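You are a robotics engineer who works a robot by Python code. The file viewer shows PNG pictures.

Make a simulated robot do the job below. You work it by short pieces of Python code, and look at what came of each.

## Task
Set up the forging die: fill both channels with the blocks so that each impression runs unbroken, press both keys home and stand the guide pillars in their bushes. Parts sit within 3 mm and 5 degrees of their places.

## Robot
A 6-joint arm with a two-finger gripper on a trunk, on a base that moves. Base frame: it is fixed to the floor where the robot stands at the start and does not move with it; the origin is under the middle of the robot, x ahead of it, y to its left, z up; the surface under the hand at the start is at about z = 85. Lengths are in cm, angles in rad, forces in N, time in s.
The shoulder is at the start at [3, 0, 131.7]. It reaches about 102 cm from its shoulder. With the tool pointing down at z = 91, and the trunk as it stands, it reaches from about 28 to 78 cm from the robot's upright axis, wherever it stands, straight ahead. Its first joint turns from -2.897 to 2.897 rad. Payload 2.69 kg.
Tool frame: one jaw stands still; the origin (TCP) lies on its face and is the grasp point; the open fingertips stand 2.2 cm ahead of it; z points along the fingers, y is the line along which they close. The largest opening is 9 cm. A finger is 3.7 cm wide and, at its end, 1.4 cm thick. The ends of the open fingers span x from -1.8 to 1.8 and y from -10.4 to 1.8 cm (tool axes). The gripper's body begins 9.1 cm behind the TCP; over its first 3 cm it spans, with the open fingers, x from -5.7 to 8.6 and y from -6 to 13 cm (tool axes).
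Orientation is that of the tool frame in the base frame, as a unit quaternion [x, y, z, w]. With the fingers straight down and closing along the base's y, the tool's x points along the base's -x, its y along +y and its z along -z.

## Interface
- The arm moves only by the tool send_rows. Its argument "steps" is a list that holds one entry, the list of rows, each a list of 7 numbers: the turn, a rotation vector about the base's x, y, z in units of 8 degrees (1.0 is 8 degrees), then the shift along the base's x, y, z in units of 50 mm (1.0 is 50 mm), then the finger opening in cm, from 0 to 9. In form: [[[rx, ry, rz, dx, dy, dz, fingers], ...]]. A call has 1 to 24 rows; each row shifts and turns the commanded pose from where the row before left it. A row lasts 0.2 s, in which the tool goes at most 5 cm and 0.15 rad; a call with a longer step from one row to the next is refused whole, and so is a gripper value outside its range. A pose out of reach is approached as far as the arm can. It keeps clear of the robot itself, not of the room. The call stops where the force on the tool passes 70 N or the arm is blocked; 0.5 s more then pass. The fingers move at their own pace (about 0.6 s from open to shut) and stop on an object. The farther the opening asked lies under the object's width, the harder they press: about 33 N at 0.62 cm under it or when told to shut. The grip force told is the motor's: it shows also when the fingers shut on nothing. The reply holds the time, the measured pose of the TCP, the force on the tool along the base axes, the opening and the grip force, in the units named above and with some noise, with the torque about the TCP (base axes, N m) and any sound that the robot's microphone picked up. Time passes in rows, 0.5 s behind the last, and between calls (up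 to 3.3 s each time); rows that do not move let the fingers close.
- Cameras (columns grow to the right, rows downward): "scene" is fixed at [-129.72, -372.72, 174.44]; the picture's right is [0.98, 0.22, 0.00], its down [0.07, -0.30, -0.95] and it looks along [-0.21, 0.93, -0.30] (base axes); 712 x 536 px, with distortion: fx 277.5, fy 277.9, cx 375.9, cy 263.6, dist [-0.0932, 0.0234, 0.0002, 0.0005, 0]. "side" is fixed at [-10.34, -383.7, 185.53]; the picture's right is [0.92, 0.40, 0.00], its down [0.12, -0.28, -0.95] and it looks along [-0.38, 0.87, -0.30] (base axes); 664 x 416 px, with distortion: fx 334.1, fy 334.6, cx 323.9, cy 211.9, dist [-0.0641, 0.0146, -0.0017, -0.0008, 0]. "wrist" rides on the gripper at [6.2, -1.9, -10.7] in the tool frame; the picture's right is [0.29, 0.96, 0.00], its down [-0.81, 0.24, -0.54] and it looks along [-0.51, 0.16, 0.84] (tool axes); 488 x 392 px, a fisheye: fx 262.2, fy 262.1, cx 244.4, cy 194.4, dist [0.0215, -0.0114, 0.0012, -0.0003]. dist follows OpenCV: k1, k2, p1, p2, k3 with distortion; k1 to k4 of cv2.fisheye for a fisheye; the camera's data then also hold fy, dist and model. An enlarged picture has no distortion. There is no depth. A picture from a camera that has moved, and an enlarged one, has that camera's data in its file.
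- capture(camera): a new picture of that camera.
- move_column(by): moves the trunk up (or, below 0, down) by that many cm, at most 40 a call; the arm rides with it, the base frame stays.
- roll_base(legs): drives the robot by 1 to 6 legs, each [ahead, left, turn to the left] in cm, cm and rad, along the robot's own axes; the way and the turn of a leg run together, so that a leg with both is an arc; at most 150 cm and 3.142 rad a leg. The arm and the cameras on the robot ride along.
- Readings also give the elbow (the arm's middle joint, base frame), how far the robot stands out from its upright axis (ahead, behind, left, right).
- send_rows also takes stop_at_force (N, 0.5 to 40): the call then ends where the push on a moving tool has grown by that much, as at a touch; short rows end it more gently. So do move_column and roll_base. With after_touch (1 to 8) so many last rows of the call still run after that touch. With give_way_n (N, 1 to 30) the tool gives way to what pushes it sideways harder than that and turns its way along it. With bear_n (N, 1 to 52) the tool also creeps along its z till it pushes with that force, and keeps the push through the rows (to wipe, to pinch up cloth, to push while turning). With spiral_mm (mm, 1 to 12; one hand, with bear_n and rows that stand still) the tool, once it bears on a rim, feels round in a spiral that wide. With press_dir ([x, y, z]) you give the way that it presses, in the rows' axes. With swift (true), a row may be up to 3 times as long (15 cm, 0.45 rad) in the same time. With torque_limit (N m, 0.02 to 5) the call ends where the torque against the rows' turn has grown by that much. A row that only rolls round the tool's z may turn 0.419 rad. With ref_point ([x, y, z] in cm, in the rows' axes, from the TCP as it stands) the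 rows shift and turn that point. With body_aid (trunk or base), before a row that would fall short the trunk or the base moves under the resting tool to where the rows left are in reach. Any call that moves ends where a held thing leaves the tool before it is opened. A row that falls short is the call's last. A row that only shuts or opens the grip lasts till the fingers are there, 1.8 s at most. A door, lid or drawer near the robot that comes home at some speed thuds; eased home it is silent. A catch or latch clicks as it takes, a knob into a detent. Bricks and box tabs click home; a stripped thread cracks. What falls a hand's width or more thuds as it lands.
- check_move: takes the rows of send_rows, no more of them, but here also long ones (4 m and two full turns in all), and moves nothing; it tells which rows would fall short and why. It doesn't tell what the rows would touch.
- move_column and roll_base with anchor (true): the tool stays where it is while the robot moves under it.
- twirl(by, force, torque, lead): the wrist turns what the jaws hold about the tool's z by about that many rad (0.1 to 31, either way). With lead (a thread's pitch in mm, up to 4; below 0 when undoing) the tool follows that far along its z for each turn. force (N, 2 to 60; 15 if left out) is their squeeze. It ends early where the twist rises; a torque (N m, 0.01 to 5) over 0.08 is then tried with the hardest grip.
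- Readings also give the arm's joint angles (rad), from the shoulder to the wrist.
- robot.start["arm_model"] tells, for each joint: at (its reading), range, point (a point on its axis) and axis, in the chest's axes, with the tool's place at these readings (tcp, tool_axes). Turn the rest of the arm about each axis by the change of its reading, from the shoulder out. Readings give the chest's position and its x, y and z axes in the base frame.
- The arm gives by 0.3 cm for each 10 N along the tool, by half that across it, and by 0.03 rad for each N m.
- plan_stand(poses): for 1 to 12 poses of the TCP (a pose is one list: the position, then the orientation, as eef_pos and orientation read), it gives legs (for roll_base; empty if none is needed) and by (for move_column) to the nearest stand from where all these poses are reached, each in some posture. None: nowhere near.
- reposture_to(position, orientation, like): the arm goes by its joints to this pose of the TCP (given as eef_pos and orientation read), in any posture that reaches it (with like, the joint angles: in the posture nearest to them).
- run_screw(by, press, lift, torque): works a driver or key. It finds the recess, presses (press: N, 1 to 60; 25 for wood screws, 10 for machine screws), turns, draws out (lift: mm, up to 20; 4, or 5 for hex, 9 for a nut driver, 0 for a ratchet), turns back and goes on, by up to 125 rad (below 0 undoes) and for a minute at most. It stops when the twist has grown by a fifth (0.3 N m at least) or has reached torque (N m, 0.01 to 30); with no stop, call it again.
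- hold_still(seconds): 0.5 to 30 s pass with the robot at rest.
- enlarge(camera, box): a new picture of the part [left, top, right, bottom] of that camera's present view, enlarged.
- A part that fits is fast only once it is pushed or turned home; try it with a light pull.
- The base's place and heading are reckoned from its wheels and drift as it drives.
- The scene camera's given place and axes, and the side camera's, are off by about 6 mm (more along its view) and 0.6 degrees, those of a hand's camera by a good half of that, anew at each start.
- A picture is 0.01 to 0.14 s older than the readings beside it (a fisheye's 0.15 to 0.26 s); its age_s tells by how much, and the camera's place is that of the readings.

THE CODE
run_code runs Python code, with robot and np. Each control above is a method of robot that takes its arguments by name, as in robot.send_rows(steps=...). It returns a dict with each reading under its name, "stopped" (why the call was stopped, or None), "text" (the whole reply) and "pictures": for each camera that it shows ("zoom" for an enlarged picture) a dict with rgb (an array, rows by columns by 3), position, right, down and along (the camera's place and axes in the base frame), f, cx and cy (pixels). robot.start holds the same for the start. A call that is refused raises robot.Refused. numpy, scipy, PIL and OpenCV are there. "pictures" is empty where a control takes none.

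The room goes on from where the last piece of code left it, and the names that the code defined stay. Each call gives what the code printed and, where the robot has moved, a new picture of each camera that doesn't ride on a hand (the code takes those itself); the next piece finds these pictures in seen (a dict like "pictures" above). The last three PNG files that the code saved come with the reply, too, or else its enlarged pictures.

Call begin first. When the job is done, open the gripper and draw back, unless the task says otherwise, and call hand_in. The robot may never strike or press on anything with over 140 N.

Request:
begin()

```text
The code runs in /workdir/runs/start0.
time: 0.0
eef_pos: [30.81, -36.57, 113.48]
orientation: [0.0, 1.0, -0.001, -0.001]
ft_force: [-0.5, 0.3, 0.2]
wrist_torque: [-0.01, -0.01, 0.0]
width: 8.99
grip_force: 0.1
joint angles: [0.923, 0.459, 0.0, 2.091, 0.0, 0.592, -0.923]
elbow: [15.96, -17.46, 166.07]
trunk travel left (down, up): [-38.5, 15.5]
robot x, y, heading: [0.05, 0.11, 0.004]
stands out: [37.8, 27.0, 27.0, 47.4]
chest position: [0.22, -0.28, 131.65]
chest axes: [[1.0, 0.0, -0.0018], [0.0, 1.0, 0.0019], [0.0018, -0.0019, 1.0]]
at 0 s; pictures: scene, side
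```

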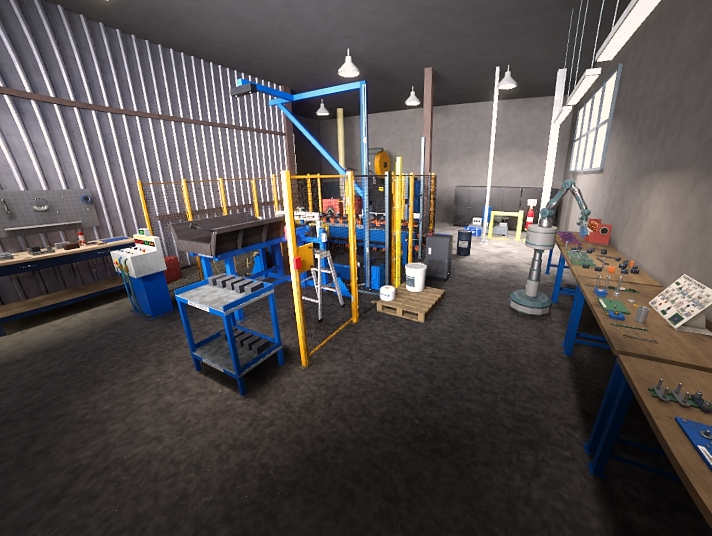

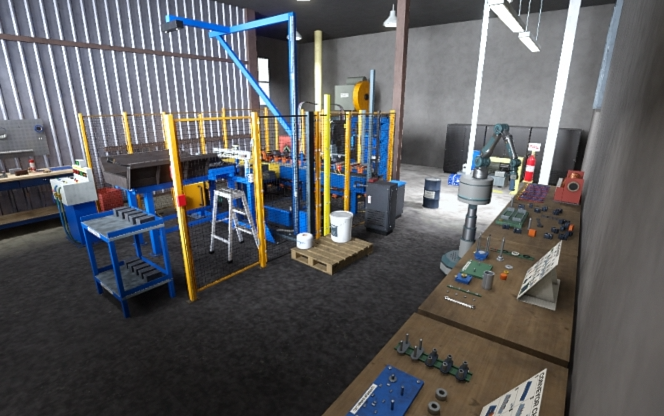

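```python
from PIL import Image
import cv2, json
print(robot.start.keys())
print(robot.start['arm_model'])
def save(p,name,scale=1):
    im=Image.fromarray(np.asarray(p['rgb']).astype(np.uint8))
    if scale!=1: im=im.resize((int(im.width*scale),int(im.height*scale)),Image.LANCZOS)
    im.save(name)
r=robot.capture(camera='wrist')
print(r['text'])
p=r['pictures']['wrist']; print({k:v for k,v in p.items() if k!='rgb'})
save(p,'w.png',2)
r=robot.enlarge(camera='side',box=[440,150,600,290])
save(r['pictures']['zoom'],'z1.png')
r=robot.enlarge(camera='scene',box=[520,170,680,330])
save(r['pictures']['zoom'],'z2.png')
```

```text
dict_keys(['stopped', 'text', 'time', 'eef_pos', 'orientation', 'ft_force', 'wrist_torque', 'width', 'grip_force', 'joint angles', 'elbow', 'trunk travel left (down, up)', 'robot x, y, heading', 'stands out', 'chest position', 'chest axes', 'pictures', 'arm_model'])
{'at': [0.9238, 0.4585, 0.0, 2.09038, 0.00017, 0.59114, -0.92398], 'range': [[-2.86234, 2.86234], [-1.46608, 2.05949], [0.0, 0.0], [0.03491, 2.56563], [-2.86234, 2.86234], [-2.00713, 2.00713], [-3.00197, 3.00197]], 'point': [[2.79, 0.22, -17.24], [2.76, 0.26, 0.07], [5.98, -4.02, 11.0], [15.65, -16.83, 34.75], [21.68, -24.8, 27.05], [30.29, -36.19, 5.97], [30.31, -36.21, -1.03]], 'axis': [[0.0018, -0.0019, -1.0], [0.7979, 0.6028, 0.0003], [0.0, 0.0, 0.0], [0.7979, 0.6028, 0.0003], [0.3382, -0.4473, -0.828], [0.798, 0.6027, 0.0004], [0.0027, -0.003, -1.0]], 'slides': [False, False, False, False, False, False, False], 'tcp': [30.35, -36.26, -17.83], 'tool_axes': [[-1.0, -0.0001, -0.0027], [-0.0001, 1.0, -0.003], [0.0027, -0.003, -1.0]]}
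taken
{'position': array([ 24.62, -38.69, 124.11]), 'right': array([-2.877e-01,  9.577e-01,  9.000e-04]), 'down': array([0.808 , 0.2422, 0.5371]), 'along': array([ 0.5142,  0.1552, -0.8435]), 'f': 262.2, 'cx': 244.4, 'cy': 194.4, 'fy': 262.1, 'dist': array([ 0.0215, -0.0114,  0.0012, -0.0003]), 'model': 'fisheye', 'age_s': 0.195}
at 0 s; pictures: w.png, z1.png, z2.png
```

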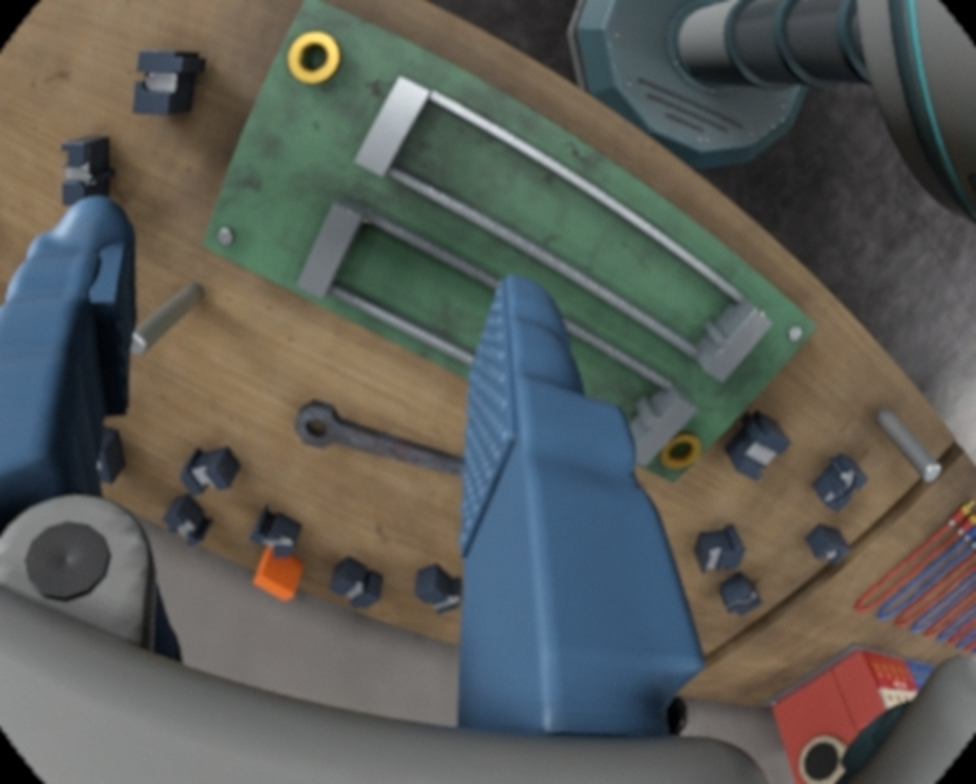

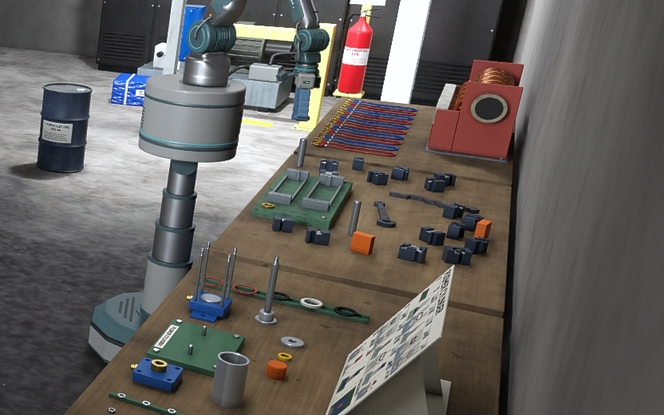

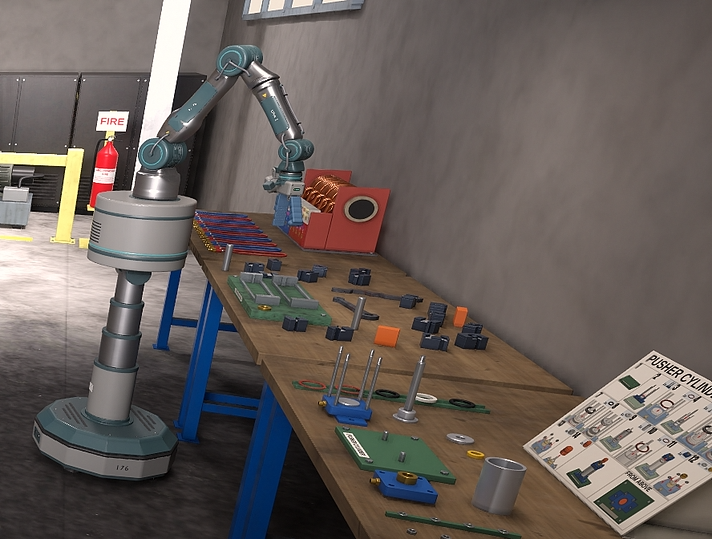

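```python
r=robot.enlarge(camera='side',box=[490,170,575,225])
save(r['pictures']['zoom'],'z1.png',1.5)
r=robot.enlarge(camera='scene',box=[560,215,640,265])
save(r['pictures']['zoom'],'z2.png',1.5)
print({k:v for k,v in r['pictures']['zoom'].items() if k!='rgb'})
r=robot.enlarge(camera='wrist',box=[0,0,244,196])
print({k:(v if k!='rgb' else v.shape) for k,v in r['pictures']['zoom'].items()})
save(r['pictures']['zoom'],'z3.png',1.5)
import time
```

```text
{'position': array([-129.72, -372.72,  174.44]), 'right': array([0.9751, 0.2219, 0.    ]), 'down': array([ 0.0674, -0.2962, -0.9528]), 'along': array([-0.2114,  0.929 , -0.3037]), 'f': 2117.3, 'cx': -1460.0, 'cy': 464.0, 'age_s': 0.046}
{'position': array([ 24.62, -38.69, 124.11]), 'right': array([-2.877e-01,  9.577e-01,  9.000e-04]), 'down': array([0.808 , 0.2422, 0.5371]), 'along': array([ 0.5142,  0.1552, -0.8435]), 'f': 226.6, 'cx': 485.8, 'cy': 485.8, 'age_s': 0.195, 'rgb': (488, 488, 3)}
at 0 s; pictures: z1.png, z2.png, z3.png
```

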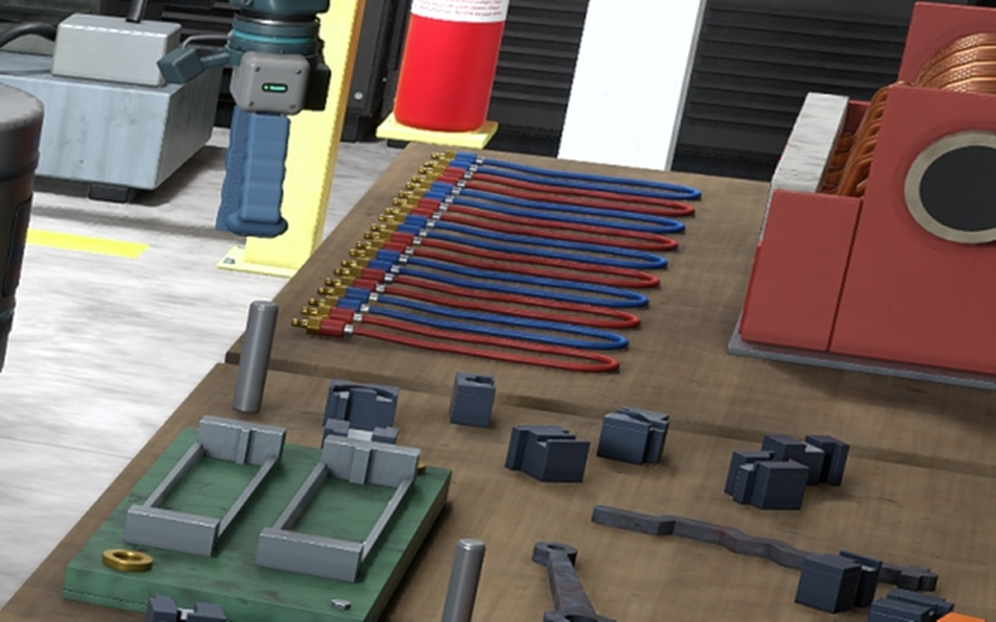

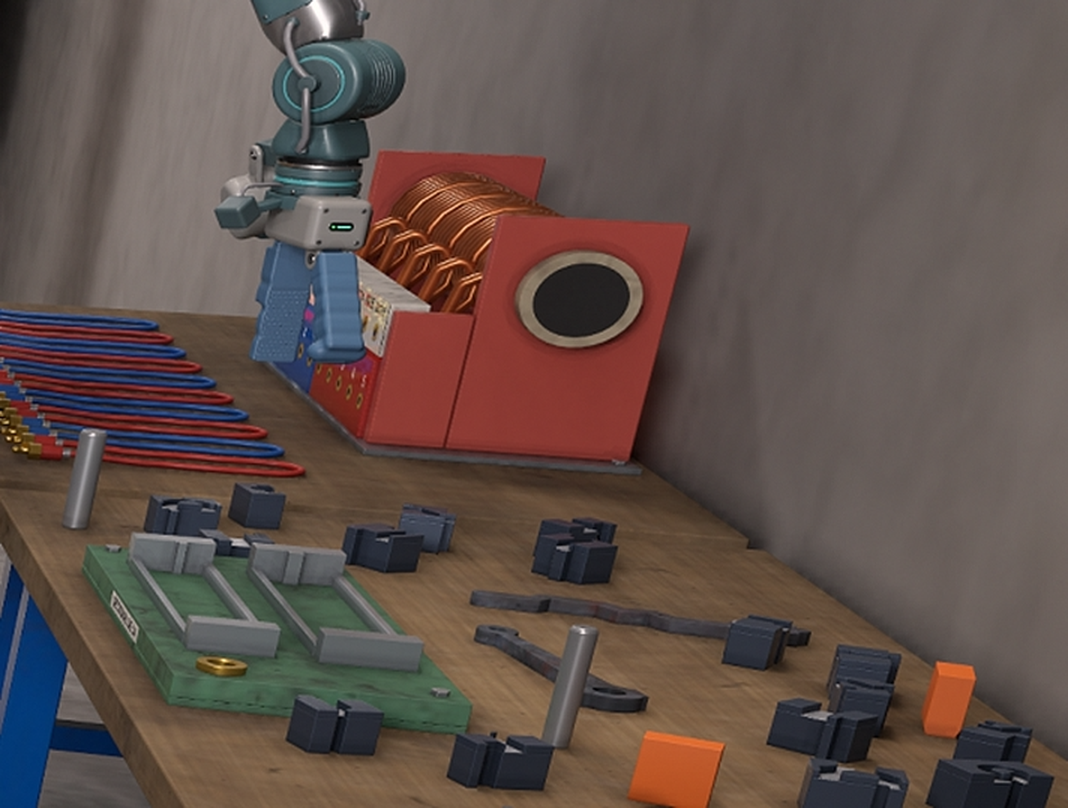

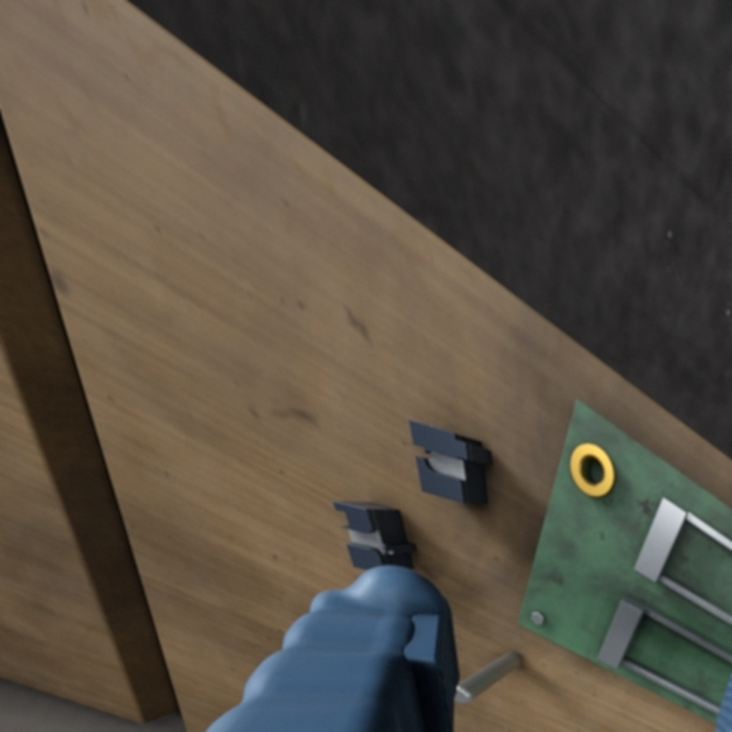

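```python
helpers = r'''
import numpy as np, cv2, pickle, os
from PIL import Image, ImageDraw
from scipy.spatial.transform import Rotation as Rot
def save(p,name,scale=1):
    a=p['rgb'] if isinstance(p,dict) else p
    im=Image.fromarray(np.asarray(a).astype(np.uint8))
    if scale!=1: im=im.resize((int(im.width*scale),int(im.height*scale)),Image.LANCZOS)
    im.save(name)
def proj(p,P):
    P=np.asarray(P,float); d=P-p['position']
    x=d@p['right']; y=d@p['down']; z=d@p['along']
    fx=p['f']; fy=p.get('fy',fx)
    if p.get('model')=='fisheye':
        r=np.hypot(x,y); th=np.arctan2(r,z); k=p['dist']
        td=th*(1+k[0]*th**2+k[1]*th**4+k[2]*th**6+k[3]*th**8)
        s=td/np.maximum(r,1e-9)
        u=p['cx']+fx*x*s; v=p['cy']+fy*y*s
        bad=th>1.45
    else:
        zz=np.maximum(z,1e-6); a=x/zz; b=y/zz
        if 'dist' in p and p['dist'] is not None:
            k1,k2,p1,p2,k3=p['dist']; r2=a*a+b*b; rad=1+k1*r2+k2*r2**2+k3*r2**3
            a,b=a*rad+2*p1*a*b+p2*(r2+2*a*a), b*rad+p1*(r2+2*b*b)+2*p2*a*b
        u=p['cx']+fx*a; v=p['cy']+fy*b; bad=z<=0
    u=np.where(bad,-1e4,u); v=np.where(bad,-1e4,v)
    return np.stack([u,v],-1)
def ray(p,uv):
    uv=np.asarray(uv,float); fx=p['f']; fy=p.get('fy',fx)
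    a=(uv[...,0]-p['cx'])/fx; b=(uv[...,1]-p['cy'])/fy
    if p.get('model')=='fisheye':
        td=np.hypot(a,b); th=td.copy(); k=p['dist']
        for _ in range(20): th=td/(1+k[0]*th**2+k[1]*th**4+k[2]*th**6+k[3]*th**8)
        s=np.sin(th)/np.maximum(td,1e-9); x=a*s;y=b*s;z=np.cos(th)
    else:
        x,y=a,b; z=np.ones_like(a)
    d=x[...,None]*p['right']+y[...,None]*p['down']+z[...,None]*p['along']
    return d/np.linalg.norm(d,axis=-1,keepdims=True)
def hit(p,uv,z):
    d=ray(p,uv); t=(z-p['position'][2])/d[...,2]
    return p['position']+t[...,None]*d
def ortho(p,x0,x1,y0,y1,z,res):
    # picture: up = +x, left = +y ; res px per cm
    H=int(round((x1-x0)*res)); W=int(round((y1-y0)*res))
    X=x1-(np.arange(H)+.5)/res; Y=y1-(np.arange(W)+.5)/res
    XX,YY=np.meshgrid(X,Y,indexing='ij')
    P=np.stack([XX,YY,np.full_like(XX,z)],-1)
    uv=proj(p,P).astype(np.float32)
    return cv2.remap(np.asarray(p['rgb']).astype(np.uint8),uv[...,0],uv[...,1],cv2.INTER_CUBIC,borderMode=cv2.BORDER_CONSTANT)
def grid(img,x0,x1,y0,y1,res,step=5,col=(255,255,0),lines=True):
    img=img.copy()
    for x in np.arange(np.ceil(x0/step)*step,x1+1e-6,step):
        v=int(round((x1-x)*res-.5))
        cv2.line(img,(0,v),(8,v),col,1)
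        cv2.putText(img,'%g'%x,(10,v+4),cv2.FONT_HERSHEY_SIMPLEX,0.4,col,1,cv2.LINE_AA)
        for y in np.arange(np.ceil(y0/step)*step,y1+1e-6,step):
            u=int(round((y1-y)*res-.5))
            if lines: cv2.drawMarker(img,(u,v),col,cv2.MARKER_CROSS,5,1)
    for y in np.arange(np.ceil(y0/step)*step,y1+1e-6,step):
        u=int(round((y1-y)*res-.5))
        cv2.line(img,(u,0),(u,8),col,1)
        cv2.putText(img,'%g'%y,(u-10,20),cv2.FONT_HERSHEY_SIMPLEX,0.4,col,1,cv2.LINE_AA)
    return img
'''
open('helpers.py','w').write(helpers); exec(helpers)
p0=robot.capture(camera='wrist')['pictures']['wrist']
im=ortho(p0,0,100,-90,40,85,8)
save(grid(im,0,100,-90,40,8,10),'o.png')
```

```text
at 0 s; pictures: o.png
```

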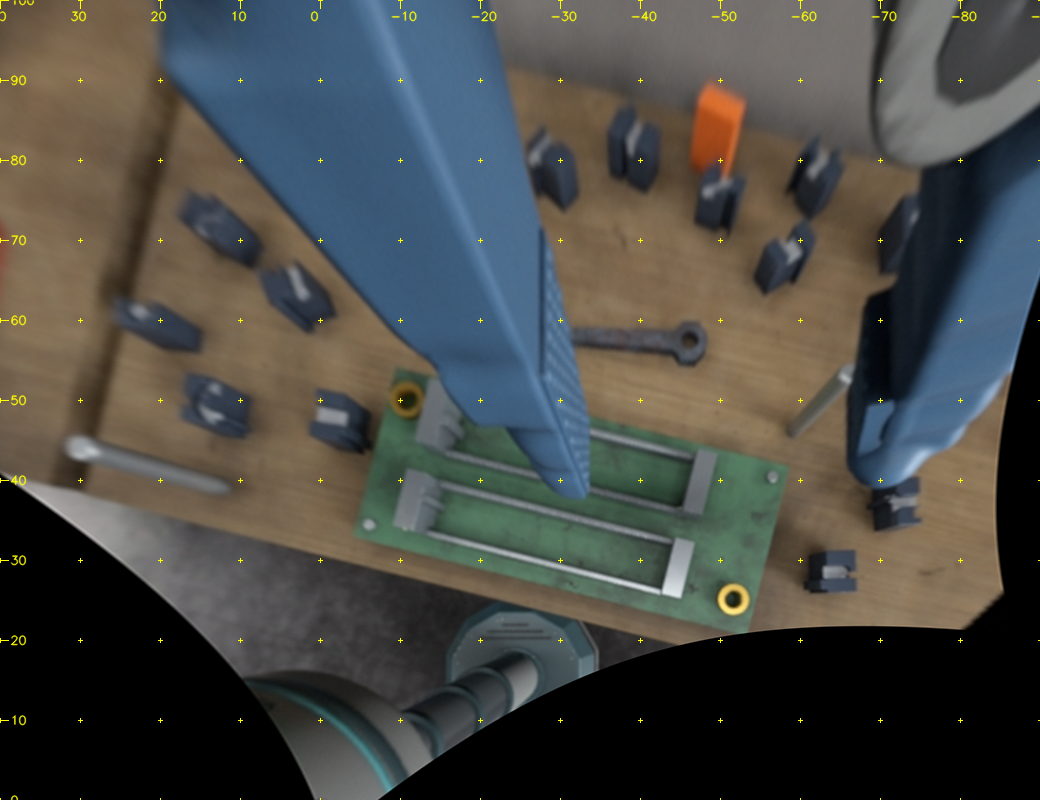

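```python
h2 = r'''
S={}
LOG=[]
def upd(r):
    if 'eef_pos' in r and r['eef_pos'] is not None:
        S['p']=np.array(r['eef_pos'],float); S['R']=Rot.from_quat(r['orientation']).as_matrix()
        S['w']=r['width']; S['F']=np.array(r['ft_force']); S['q']=np.array(r['joint angles']); S['r']=r
    return r
def Rz(a): return Rot.from_euler('z',a,degrees=True).as_matrix()
def Rdown(yaw): return Rz(yaw)@np.diag([-1.,1.,-1.])
def yaw_of(R): return np.degrees(np.arctan2(-R[0,1],R[1,1]))
def Rlook(yaw,tilt):
    # tool down, then tipped so that the hand camera looks more steeply down
    return Rdown(yaw)@Rot.from_rotvec(np.radians(tilt)*np.array([0.29,0.96,0])/np.hypot(.29,.96)).as_matrix()
def mkrows(dp,rv,f,step=4.0,rstep=0.12,nmin=1):
    n=max(nmin,int(np.ceil(max(np.linalg.norm(dp)/step,np.linalg.norm(rv)/rstep))))
    return [list(map(float,np.r_[np.degrees(rv)/8/n,np.asarray(dp)/5/n,f])) for _ in range(n)]
def brief(r):
    return 'p=%s yaw=%.1f F=%s T=%s w=%.2f g=%.1f stop=%s'%(np.round(r['eef_pos'],2),yaw_of(Rot.from_quat(r['orientation']).as_matrix()),r['ft_force'],r['wrist_torque'],r['width'],r['grip_force'],r['stopped'])
def send(rows,**kw):
    r=None
    for i in range(0,len(rows),24):
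        r=upd(robot.send_rows(steps=[rows[i:i+24]],**kw)); LOG.append(r['text'])
        if r['stopped']: break
    return r
def delta(p,R):
    dp=np.zeros(3) if p is None else np.asarray(p,float)-S['p']
    rv=np.zeros(3) if R is None else Rot.from_matrix(R@S['R'].T).as_rotvec()
    return dp,rv
def chk(p,R):
    dp,rv=delta(p,R)
    rows=mkrows(dp,rv,S['f'],step=max(4,np.linalg.norm(dp)/23),rstep=max(.12,np.linalg.norm(rv)/23))
    return robot.check_move(steps=[rows])
def goto(p=None,R=None,f=None,step=4.0,rstep=0.12,v=True,**kw):
    if f is not None: S['f']=f
    dp,rv=delta(p,R)
    r=send(mkrows(dp,rv,S['f'],step,rstep),**kw)
    if v: print(brief(r))
    return r
def cap(): 
    p=robot.capture(camera='wrist')['pictures']['wrist']; p['tp']=S['p'].copy(); p['tR']=S['R'].copy(); return p
def zoom(box,cam='wrist'):
    p=robot.enlarge(camera=cam,box=[int(round(b)) for b in box])['pictures']['zoom']; p['tp']=S['p'].copy(); p['tR']=S['R'].copy(); return p
'''
open('h2.py','w').write(h2); exec(h2)
upd(robot.start); S['f']=9
R=Rlook(-14,20)
print(R, R@np.array([-0.51,0.16,0.84]))
c=chk([38,-31,113],R); print(c)
```

```text
[[-0.91263429  0.22450334 -0.34160928]
 [ 0.24475078  0.96944117 -0.01675943]
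 [ 0.32740755 -0.09890436 -0.93969262]] [ 0.21441223  0.01620977 -0.97214435]
{'stopped': None, 'text': 'every row is in reach', 'every row is in reach': '', 'pictures': {}}
at 0 s; pictures: scene, side
```

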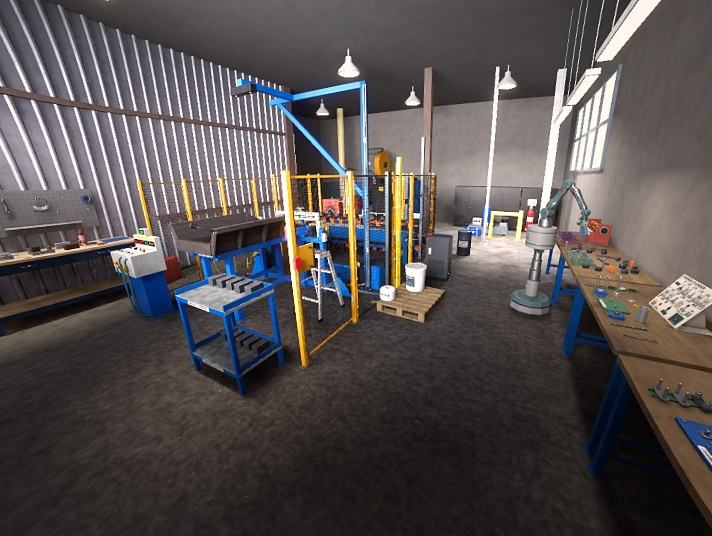

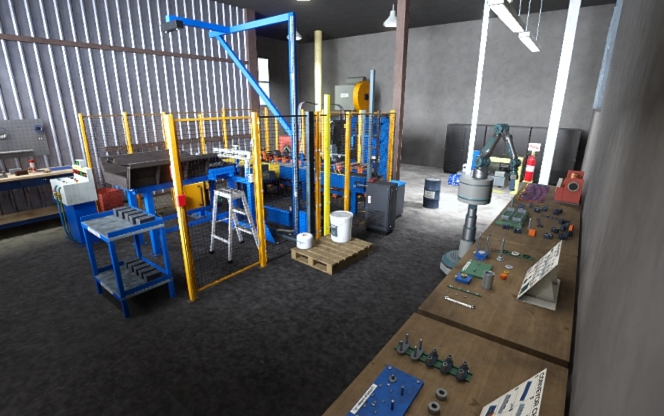

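```python
r=goto([46,-31,112],Rlook(-14,15))
print(r['text'])
print(Rot.from_matrix(S['R']@Rlook(-14,15).T).as_rotvec())
p1=cap(); save(p1,'w.png',2)
z=zoom([100,0,390,200]); print({k:(v if k!='rgb' else v.shape) for k,v in z.items()})
save(z,'z1.png',2)
```

```text
p=[ 45.87 -30.97 112.11] yaw=-13.5 F=[-0.2, 0.2, 0.0] T=[0.01, -0.01, 0.03] w=8.99 g=0.1 stop=None
time: 2.2
eef_pos: [45.87, -30.97, 112.11]
orientation: [0.121, 0.984, -0.023, -0.127]
ft_force: [-0.2, 0.2, 0.0]
wrist_torque: [0.01, -0.01, 0.03]
width: 8.99
grip_force: 0.1
joint angles: [0.56, 0.698, 0.0, 1.7, -0.18, 0.962, -0.195]
elbow: [27.64, -15.71, 160.27]
joints allow a turn about the tool's z of: [3.142, -2.793]
trunk travel left (down, up): [-38.5, 15.5]
robot x, y, heading: [0.05, 0.11, 0.004]
stands out: [58.1, 27.0, 27.0, 41.8]
chest position: [0.4, -0.23, 131.56]
chest axes: [[1.0, 0.0001, -0.0029], [-0.0001, 1.0, 0.0016], [0.0029, -0.0016, 1.0]]
[-1.94150309e-03 -2.99446712e-03 -8.58500053e-05]
{'position': array([ 42.5 , -31.2 , 124.04]), 'right': array([-4.660e-02,  9.989e-01, -5.000e-04]), 'down': array([0.9523, 0.0446, 0.3018]), 'along': array([ 0.3015,  0.0136, -0.9533]), 'f': 313.8, 'cx': 242.4, 'cy': 403.9, 'age_s': 0.184, 'rgb': (488, 488, 3), 'tp': array([ 45.87, -30.97, 112.11]), 'tR': array([[-0.9384326 ,  0.23238941, -0.25561575],
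       [ 0.24407861,  0.96964649, -0.01453647],
       [ 0.24447879, -0.07603183, -0.96666917]])}
at 2 s; pictures: scene, side, w.png, z1.png
```

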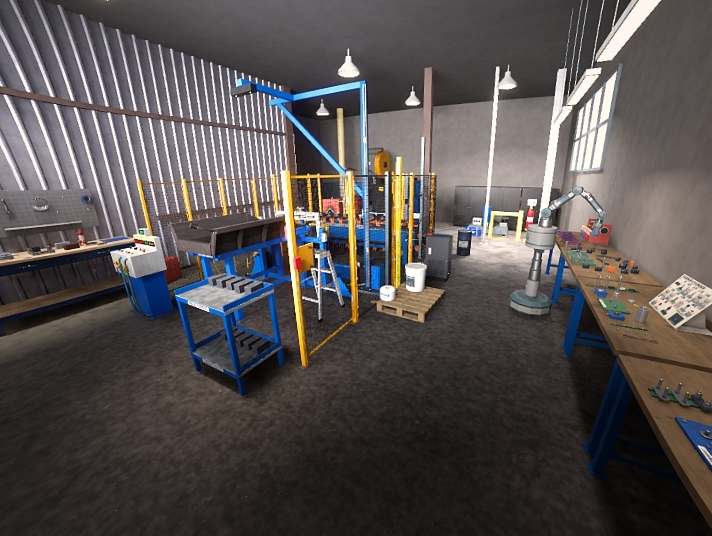

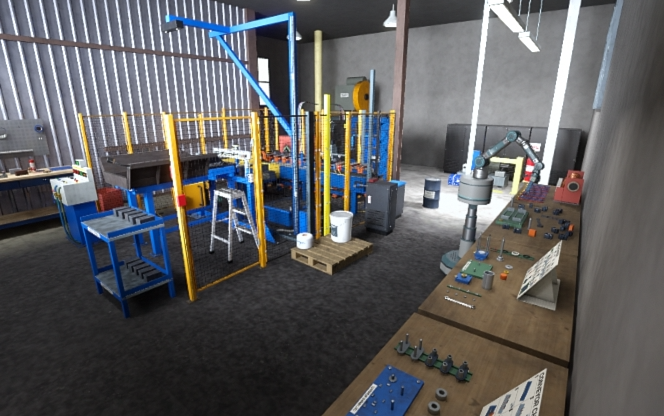

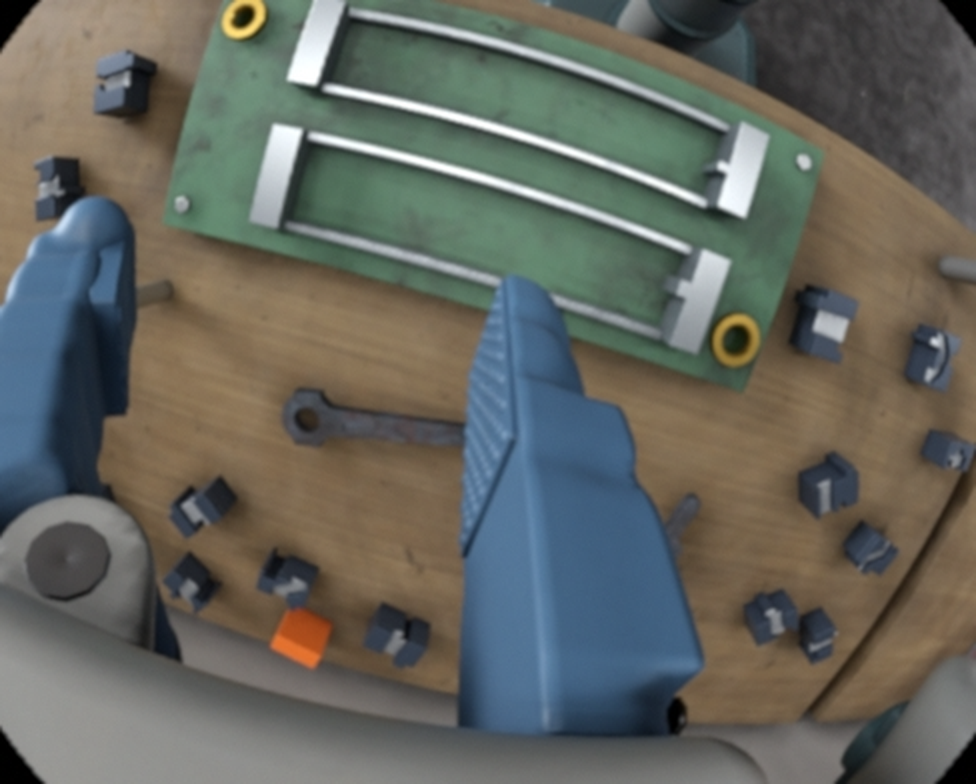

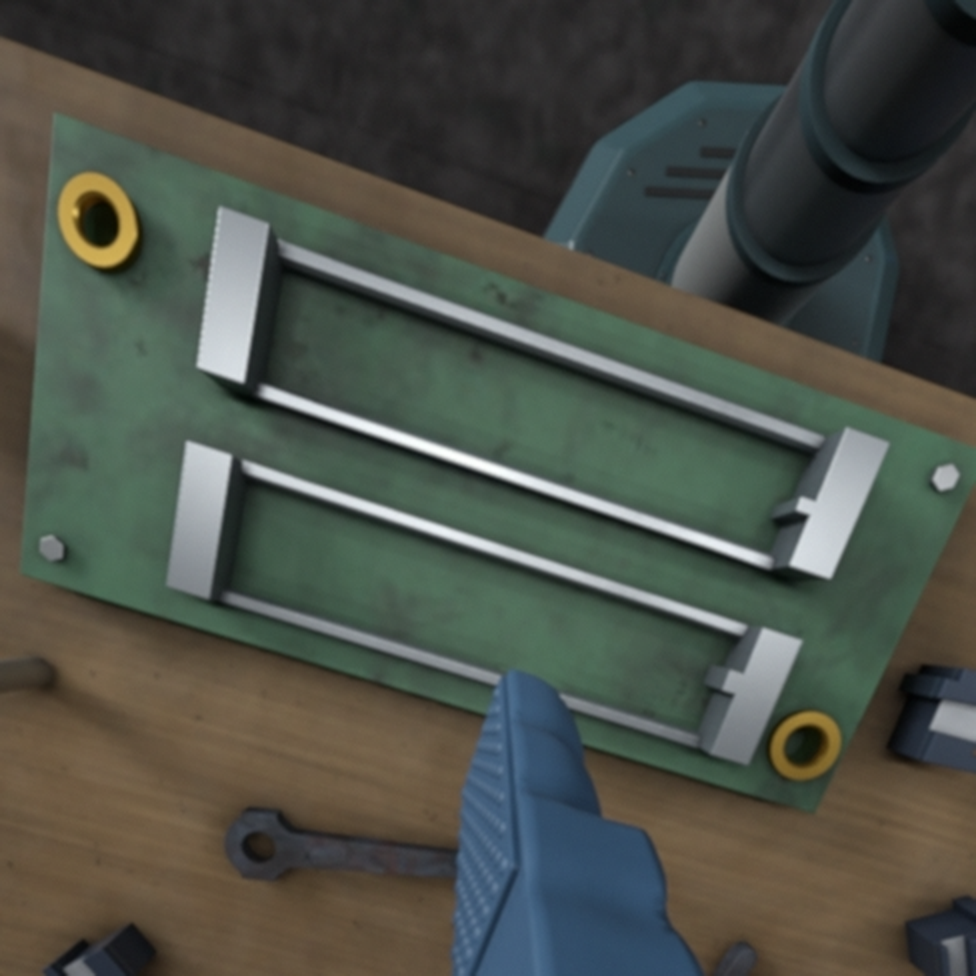

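```python
h3=r'''
def zat(pc,P,half):
    # enlarge round a 3D point; half = half size in cm
    uv=proj(pc,np.array(P,float)); d=np.linalg.norm(np.array(P)-pc['position'])
    h=max(pc['f']*half/d,20)
    b=[max(0,uv[0]-h),max(0,uv[1]-h),min(488,uv[0]+h),min(392,uv[1]+h)]
    return zoom(b)
def tiles():
    T=[]
    for b in ([60,0,200,140],[180,0,320,140],[300,0,440,140],[70,110,230,270],[290,110,450,270]):
        T.append(zoom(b))
    return T
'''
exec(h3)
SV=[]
SV.append((p1,tiles()))
for P,yaw,t in [([50,-50,110],-35,10),([62,-35,110],-20,5),([68,-15,110],-5,5),([66,8,110],0,10),([50,5,110],0,10)]:
    R=Rlook(yaw,t)
    c=chk(P,R); print(c['text'])
    if 'every row is in reach' in c['text']:
        goto(P,R); pc=cap(); SV.append((pc,tiles()))
W=np.vstack([np.hstack([s[0]['rgb'] for s in SV[i:i+3]]) for i in (0,3)]) if len(SV)==6 else np.hstack([s[0]['rgb'] for s in SV])
save(W,'w.png')
```

```text
every row is in reach
p=[ 50.15 -50.05 110.26] yaw=-34.8 F=[-0.3, 0.4, 1.1] T=[-0.07, 0.0, 0.02] w=8.99 g=0.1 stop=None
every row is in reach
p=[ 61.92 -35.15 109.75] yaw=-19.9 F=[-0.1, 0.3, -0.4] T=[0.02, 0.01, 0.0] w=8.99 g=0.0 stop=None
every row is in reach
p=[ 68.02 -14.75 110.04] yaw=-5.1 F=[-1.1, -0.7, -0.5] T=[0.04, 0.02, -0.01] w=8.99 g=0.1 stop=None
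every row is in reach
p=[ 65.9    7.96 109.96] yaw=0.3 F=[0.5, -0.5, -0.6] T=[0.02, 0.0, 0.01] w=8.99 g=0.0 stop=None
every row is in reach
p=[ 50.05   4.81 110.04] yaw=0.2 F=[-0.1, 0.3, 0.4] T=[0.02, 0.01, -0.03] w=8.99 g=0.1 stop=None
at 11 s; pictures: scene, side, w.png
```

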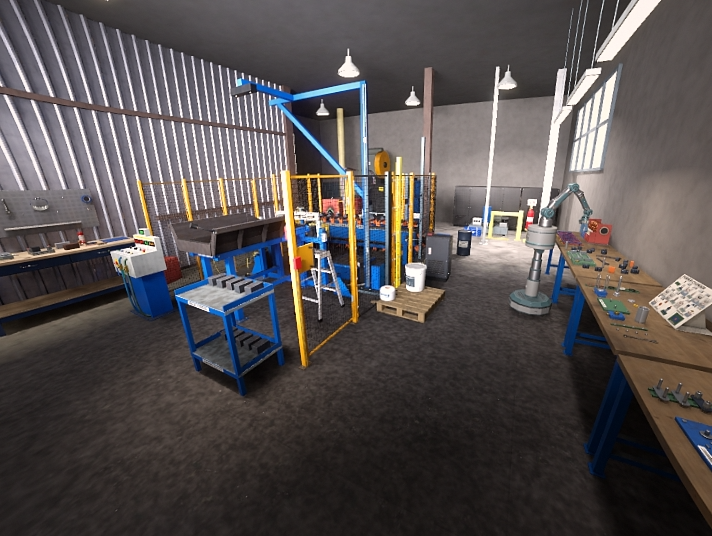

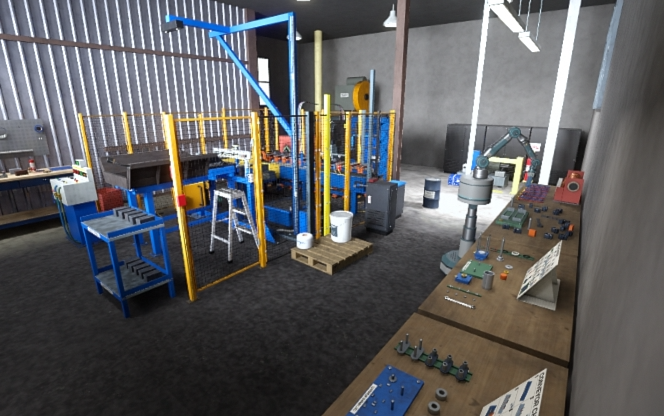

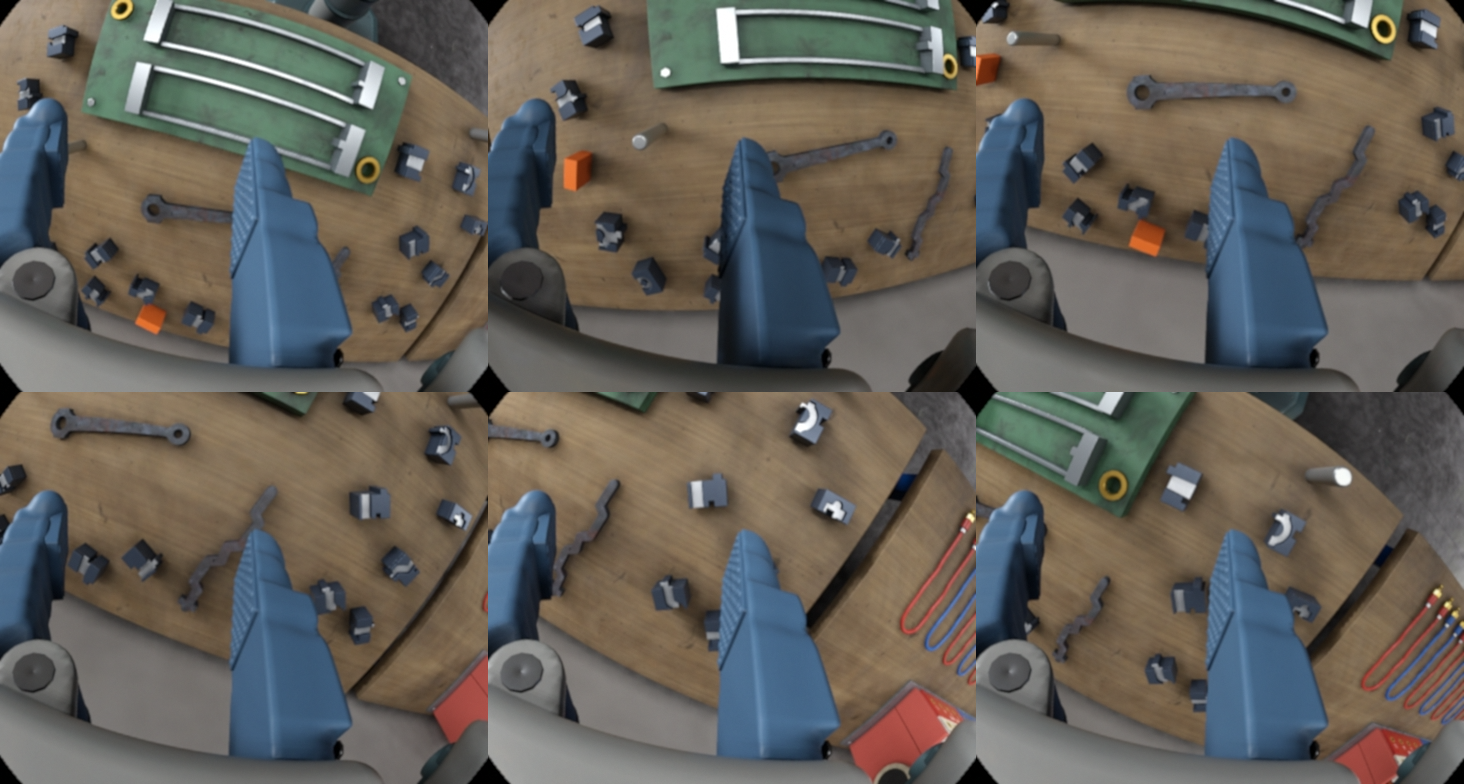

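```python
h4=r'''
GM=np.zeros((392,488),np.uint8)
cv2.fillPoly(GM,[np.array([(0,140),(14,115),(30,105),(42,94),(60,96),(70,112),(70,210),(58,245),(80,262),(84,300),(96,330),(226,352),(226,230),(232,180),(246,136),(265,134),(285,155),(296,195),(315,200),(322,235),(340,262),(356,332),(350,366),(385,375),(410,365),(450,335),(488,320),(488,392),(0,392)])],1)
def mosaic(views,x0,x1,y0,y1,z,res,pw=1):
    H=int(round((x1-x0)*res)); W=int(round((y1-y0)*res))
    X=x1-(np.arange(H)+.5)/res; Y=y1-(np.arange(W)+.5)/res
    XX,YY=np.meshgrid(X,Y,indexing='ij'); P=np.stack([XX,YY,np.full_like(XX,z)],-1)
    best=np.full((H,W),-1e9); out=np.zeros((H,W,3),np.uint8)
    for pc,T in views:
        uvf=proj(pc,P).astype(np.float32)
        m=cv2.remap(GM,uvf[...,0],uvf[...,1],cv2.INTER_NEAREST,borderMode=cv2.BORDER_CONSTANT,borderValue=0)
        d=np.linalg.norm(P-pc['position'],axis=-1); sc=-d
        for j,t in enumerate([pc]+list(T)):
            uv=proj(t,P).astype(np.float32); h,w=t['rgb'].shape[:2]
            ok=(uv[...,0]>0)&(uv[...,0]<w-1)&(uv[...,1]>0)&(uv[...,1]<h-1)&(m==0)
            if j==0: ok&=np.hypot(uv[...,0]-244,uv[...,1]-194)<275
            s=sc+(0 if j==0 else 8)
            sel=ok&(s>best)
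            im=cv2.remap(np.asarray(t['rgb']).astype(np.uint8),uv[...,0],uv[...,1],cv2.INTER_CUBIC)
            out[sel]=im[sel]; best[sel]=s[sel]
    return out
'''
exec(h4)
im=mosaic([(p0,[])]+SV,15,100,-90,35,88,11)
save(grid(im,15,100,-90,35,11,10),'o.png')
```

```text
at 11 s; pictures: o.png
```

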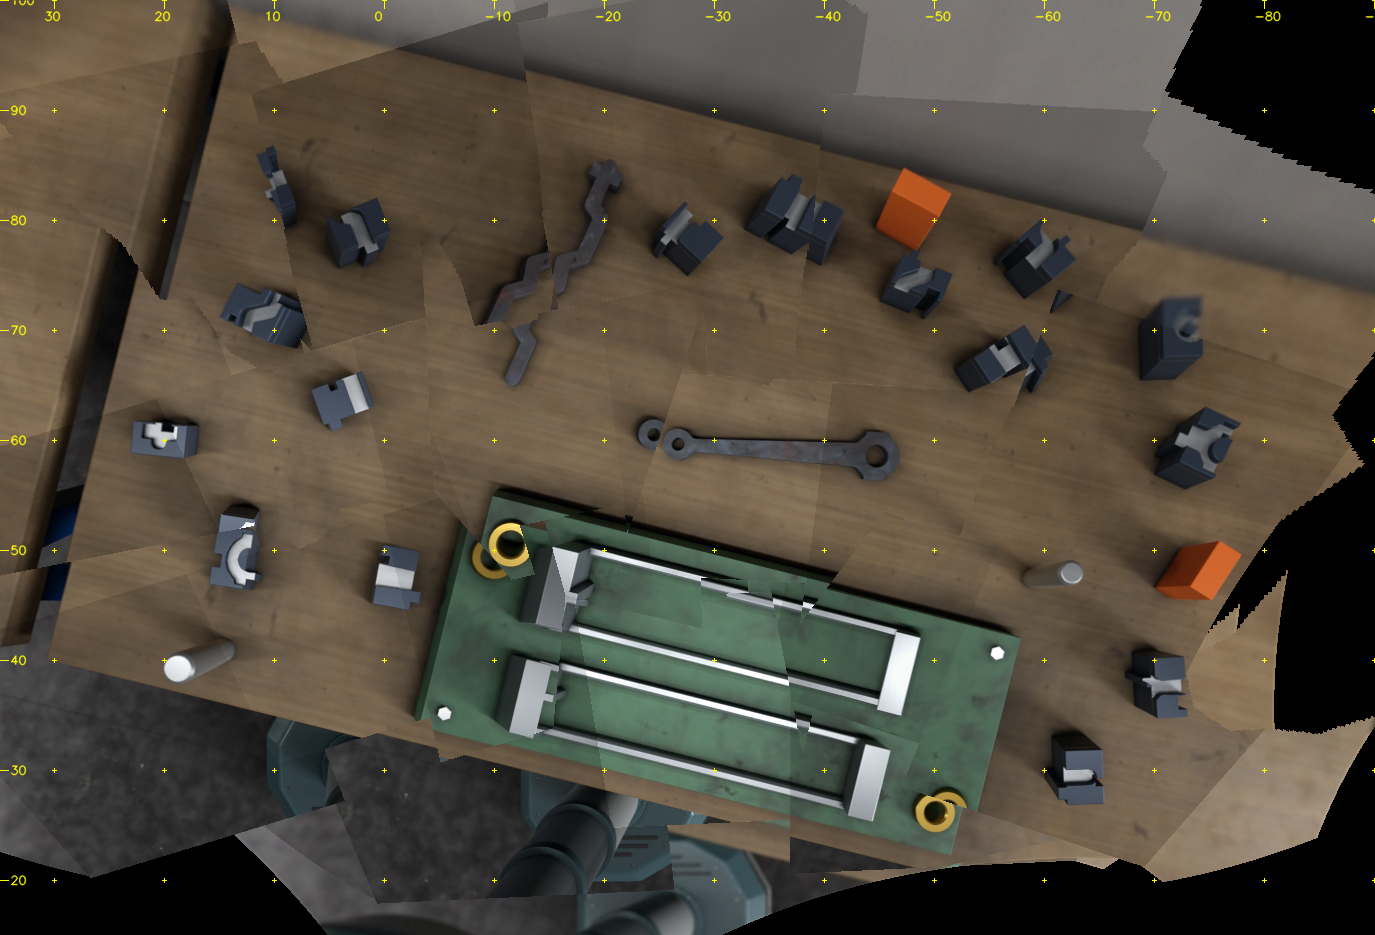

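```python
CAM_T=np.array([6.2,-1.9,-10.7])
def lookpose(target,yaw,tilt,h):
    # TCP pose such that the free upper part of the picture sees target from height h above it
    R=Rlook(yaw,tilt)
    al=np.array([-0.51,0.16,0.84]); up=-np.array([-0.81,0.24,-0.54])
    d=R@(al*np.cos(np.radians(24))+up*np.sin(np.radians(24)))
    c=np.array(target)-d*h/(-d[2])
    return c-R@CAM_T,R
CV=[]
tg=[43,-28,87]
goto([50,-15,110],Rlook(0,5))
for yaw,t,h in [(0,0,30),(45,15,30),(90,0,28),(120,-10,32),(60,-15,36),(0,25,30),(-45,-15,30),(-90,10,30),(-140,0,28),(-170,20,34),(-110,-20,34),(-30,5,40)]:
    P,R=lookpose(tg,yaw,t,h)
    c=chk(P,R); print(yaw,t,h,np.round(P,1),c['text'])
    if 'every row is in reach' in c['text'] and P[2]>102:
        goto(P,R); robot.hold_still(seconds=0.5); upd(robot.hold_still(seconds=0.5)); pc=cap()
        CV.append((pc,[zoom(b) for b in ([70,0,210,140],[175,0,315,140],[280,0,420,140],[70,110,230,270],[290,90,450,250])]))
print(len(CV))
pickle.dump((SV,CV),open('cal.pkl','wb'))
```

```text
p=[ 49.94 -14.91 109.86] yaw=-0.0 F=[-1.1, 0.3, -0.6] T=[-0.02, 0.0, 0.0] w=8.99 g=0.0 stop=None
0 0 30 [ 45.1 -27.6 106.3] every row is in reach
p=[ 45.09 -27.59 106.29] yaw=0.2 F=[-0.4, -0.3, 0.1] T=[0.0, 0.0, 0.01] w=8.99 g=0.0 stop=None
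45 15 30 [ 46.5 -21.9 105. ] every row is in reach
p=[ 46.49 -22.03 104.78] yaw=45.5 F=[-0.4, -0.1, -0.3] T=[0.02, 0.07, 0.02] w=8.99 g=0.1 stop=None
90 0 28 [ 42.5 -25.7 104.3] every row is in reach
p=[ 42.47 -25.52 104.17] yaw=90.3 F=[0.4, -0.3, -0.1] T=[0.02, -0.03, 0.0] w=8.99 g=0.0 stop=None
120 -10 32 [ 44.9 -29.5 109.6] every row is in reach
p=[ 44.66 -29.69 109.62] yaw=120.1 F=[0.0, -0.4, 0.2] T=[0.04, 0.0, -0.03] w=8.99 g=0.1 stop=None
60 -15 36 [ 41.8 -34.4 114.3] every row is in reach
p=[ 41.94 -34.33 114.45] yaw=60.3 F=[-0.6, 0.5, 0.5] T=[0.02, 0.0, -0.04] w=8.99 g=0.1 stop=None
0 25 30 [ 52.9 -25.2 104.6] every row is in reach
p=[ 52.79 -25.11 104.73] yaw=1.2 F=[-0.3, 0.3, -0.3] T=[0.0, -0.02, 0.01] w=8.99 g=0.1 stop=None
-45 -15 30 [ 39.5 -26.3 108.3] every row is in reach
p=[ 39.32 -26.39 108.2 ] yaw=-44.6 F=[0.3, -0.8, 1.1] T=[0.04, 0.02, 0.01] w=8.99 g=0.1 stop=None
-90 10 30 [ 44.4 -33.2 105.3] every row is in reach
p=[ 44.57 -33.11 105.46] yaw=-89.5 F=[0.4, 0.5, -0.4] T=[-0.03, 0.04, -0.02] w=8.99 g=0.0 stop=None
-140 0 28 [ 41.6 -29.9 104.3] every row is in reach
p=[ 41.48 -30.02 104.36] yaw=-139.9 F=[-0.1, 0.3, -0.2] T=[-0.03, 0.0, -0.01] w=8.99 g=0.0 stop=None
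-170 20 34 [ 34.5 -32.1 108.7] every row is in reach
p=[ 34.34 -32.03 108.73] yaw=-169.2 F=[-0.2, 0.3, 0.1] T=[0.0, 0.01, 0.03] w=8.99 g=0.0 stop=None
-110 -20 34 [ 43.2 -19.4 113.2] every row is in reach
p=[ 43.41 -19.35 113.08] yaw=-109.2 F=[0.0, 0.0, 0.6] T=[-0.02, 0.01, 0.0] w=8.99 g=0.1 stop=None
-30 5 40 [ 46.1 -29.  115.8] every row is in reach
p=[ 46.18 -28.98 115.75] yaw=-30.0 F=[0.2, -0.3, -0.4] T=[0.04, -0.02, 0.0] w=8.99 g=0.1 stop=None
12
at 54 s; pictures: scene, side, 179_zoom.png, 180_zoom.png, 181_zoom.png
```

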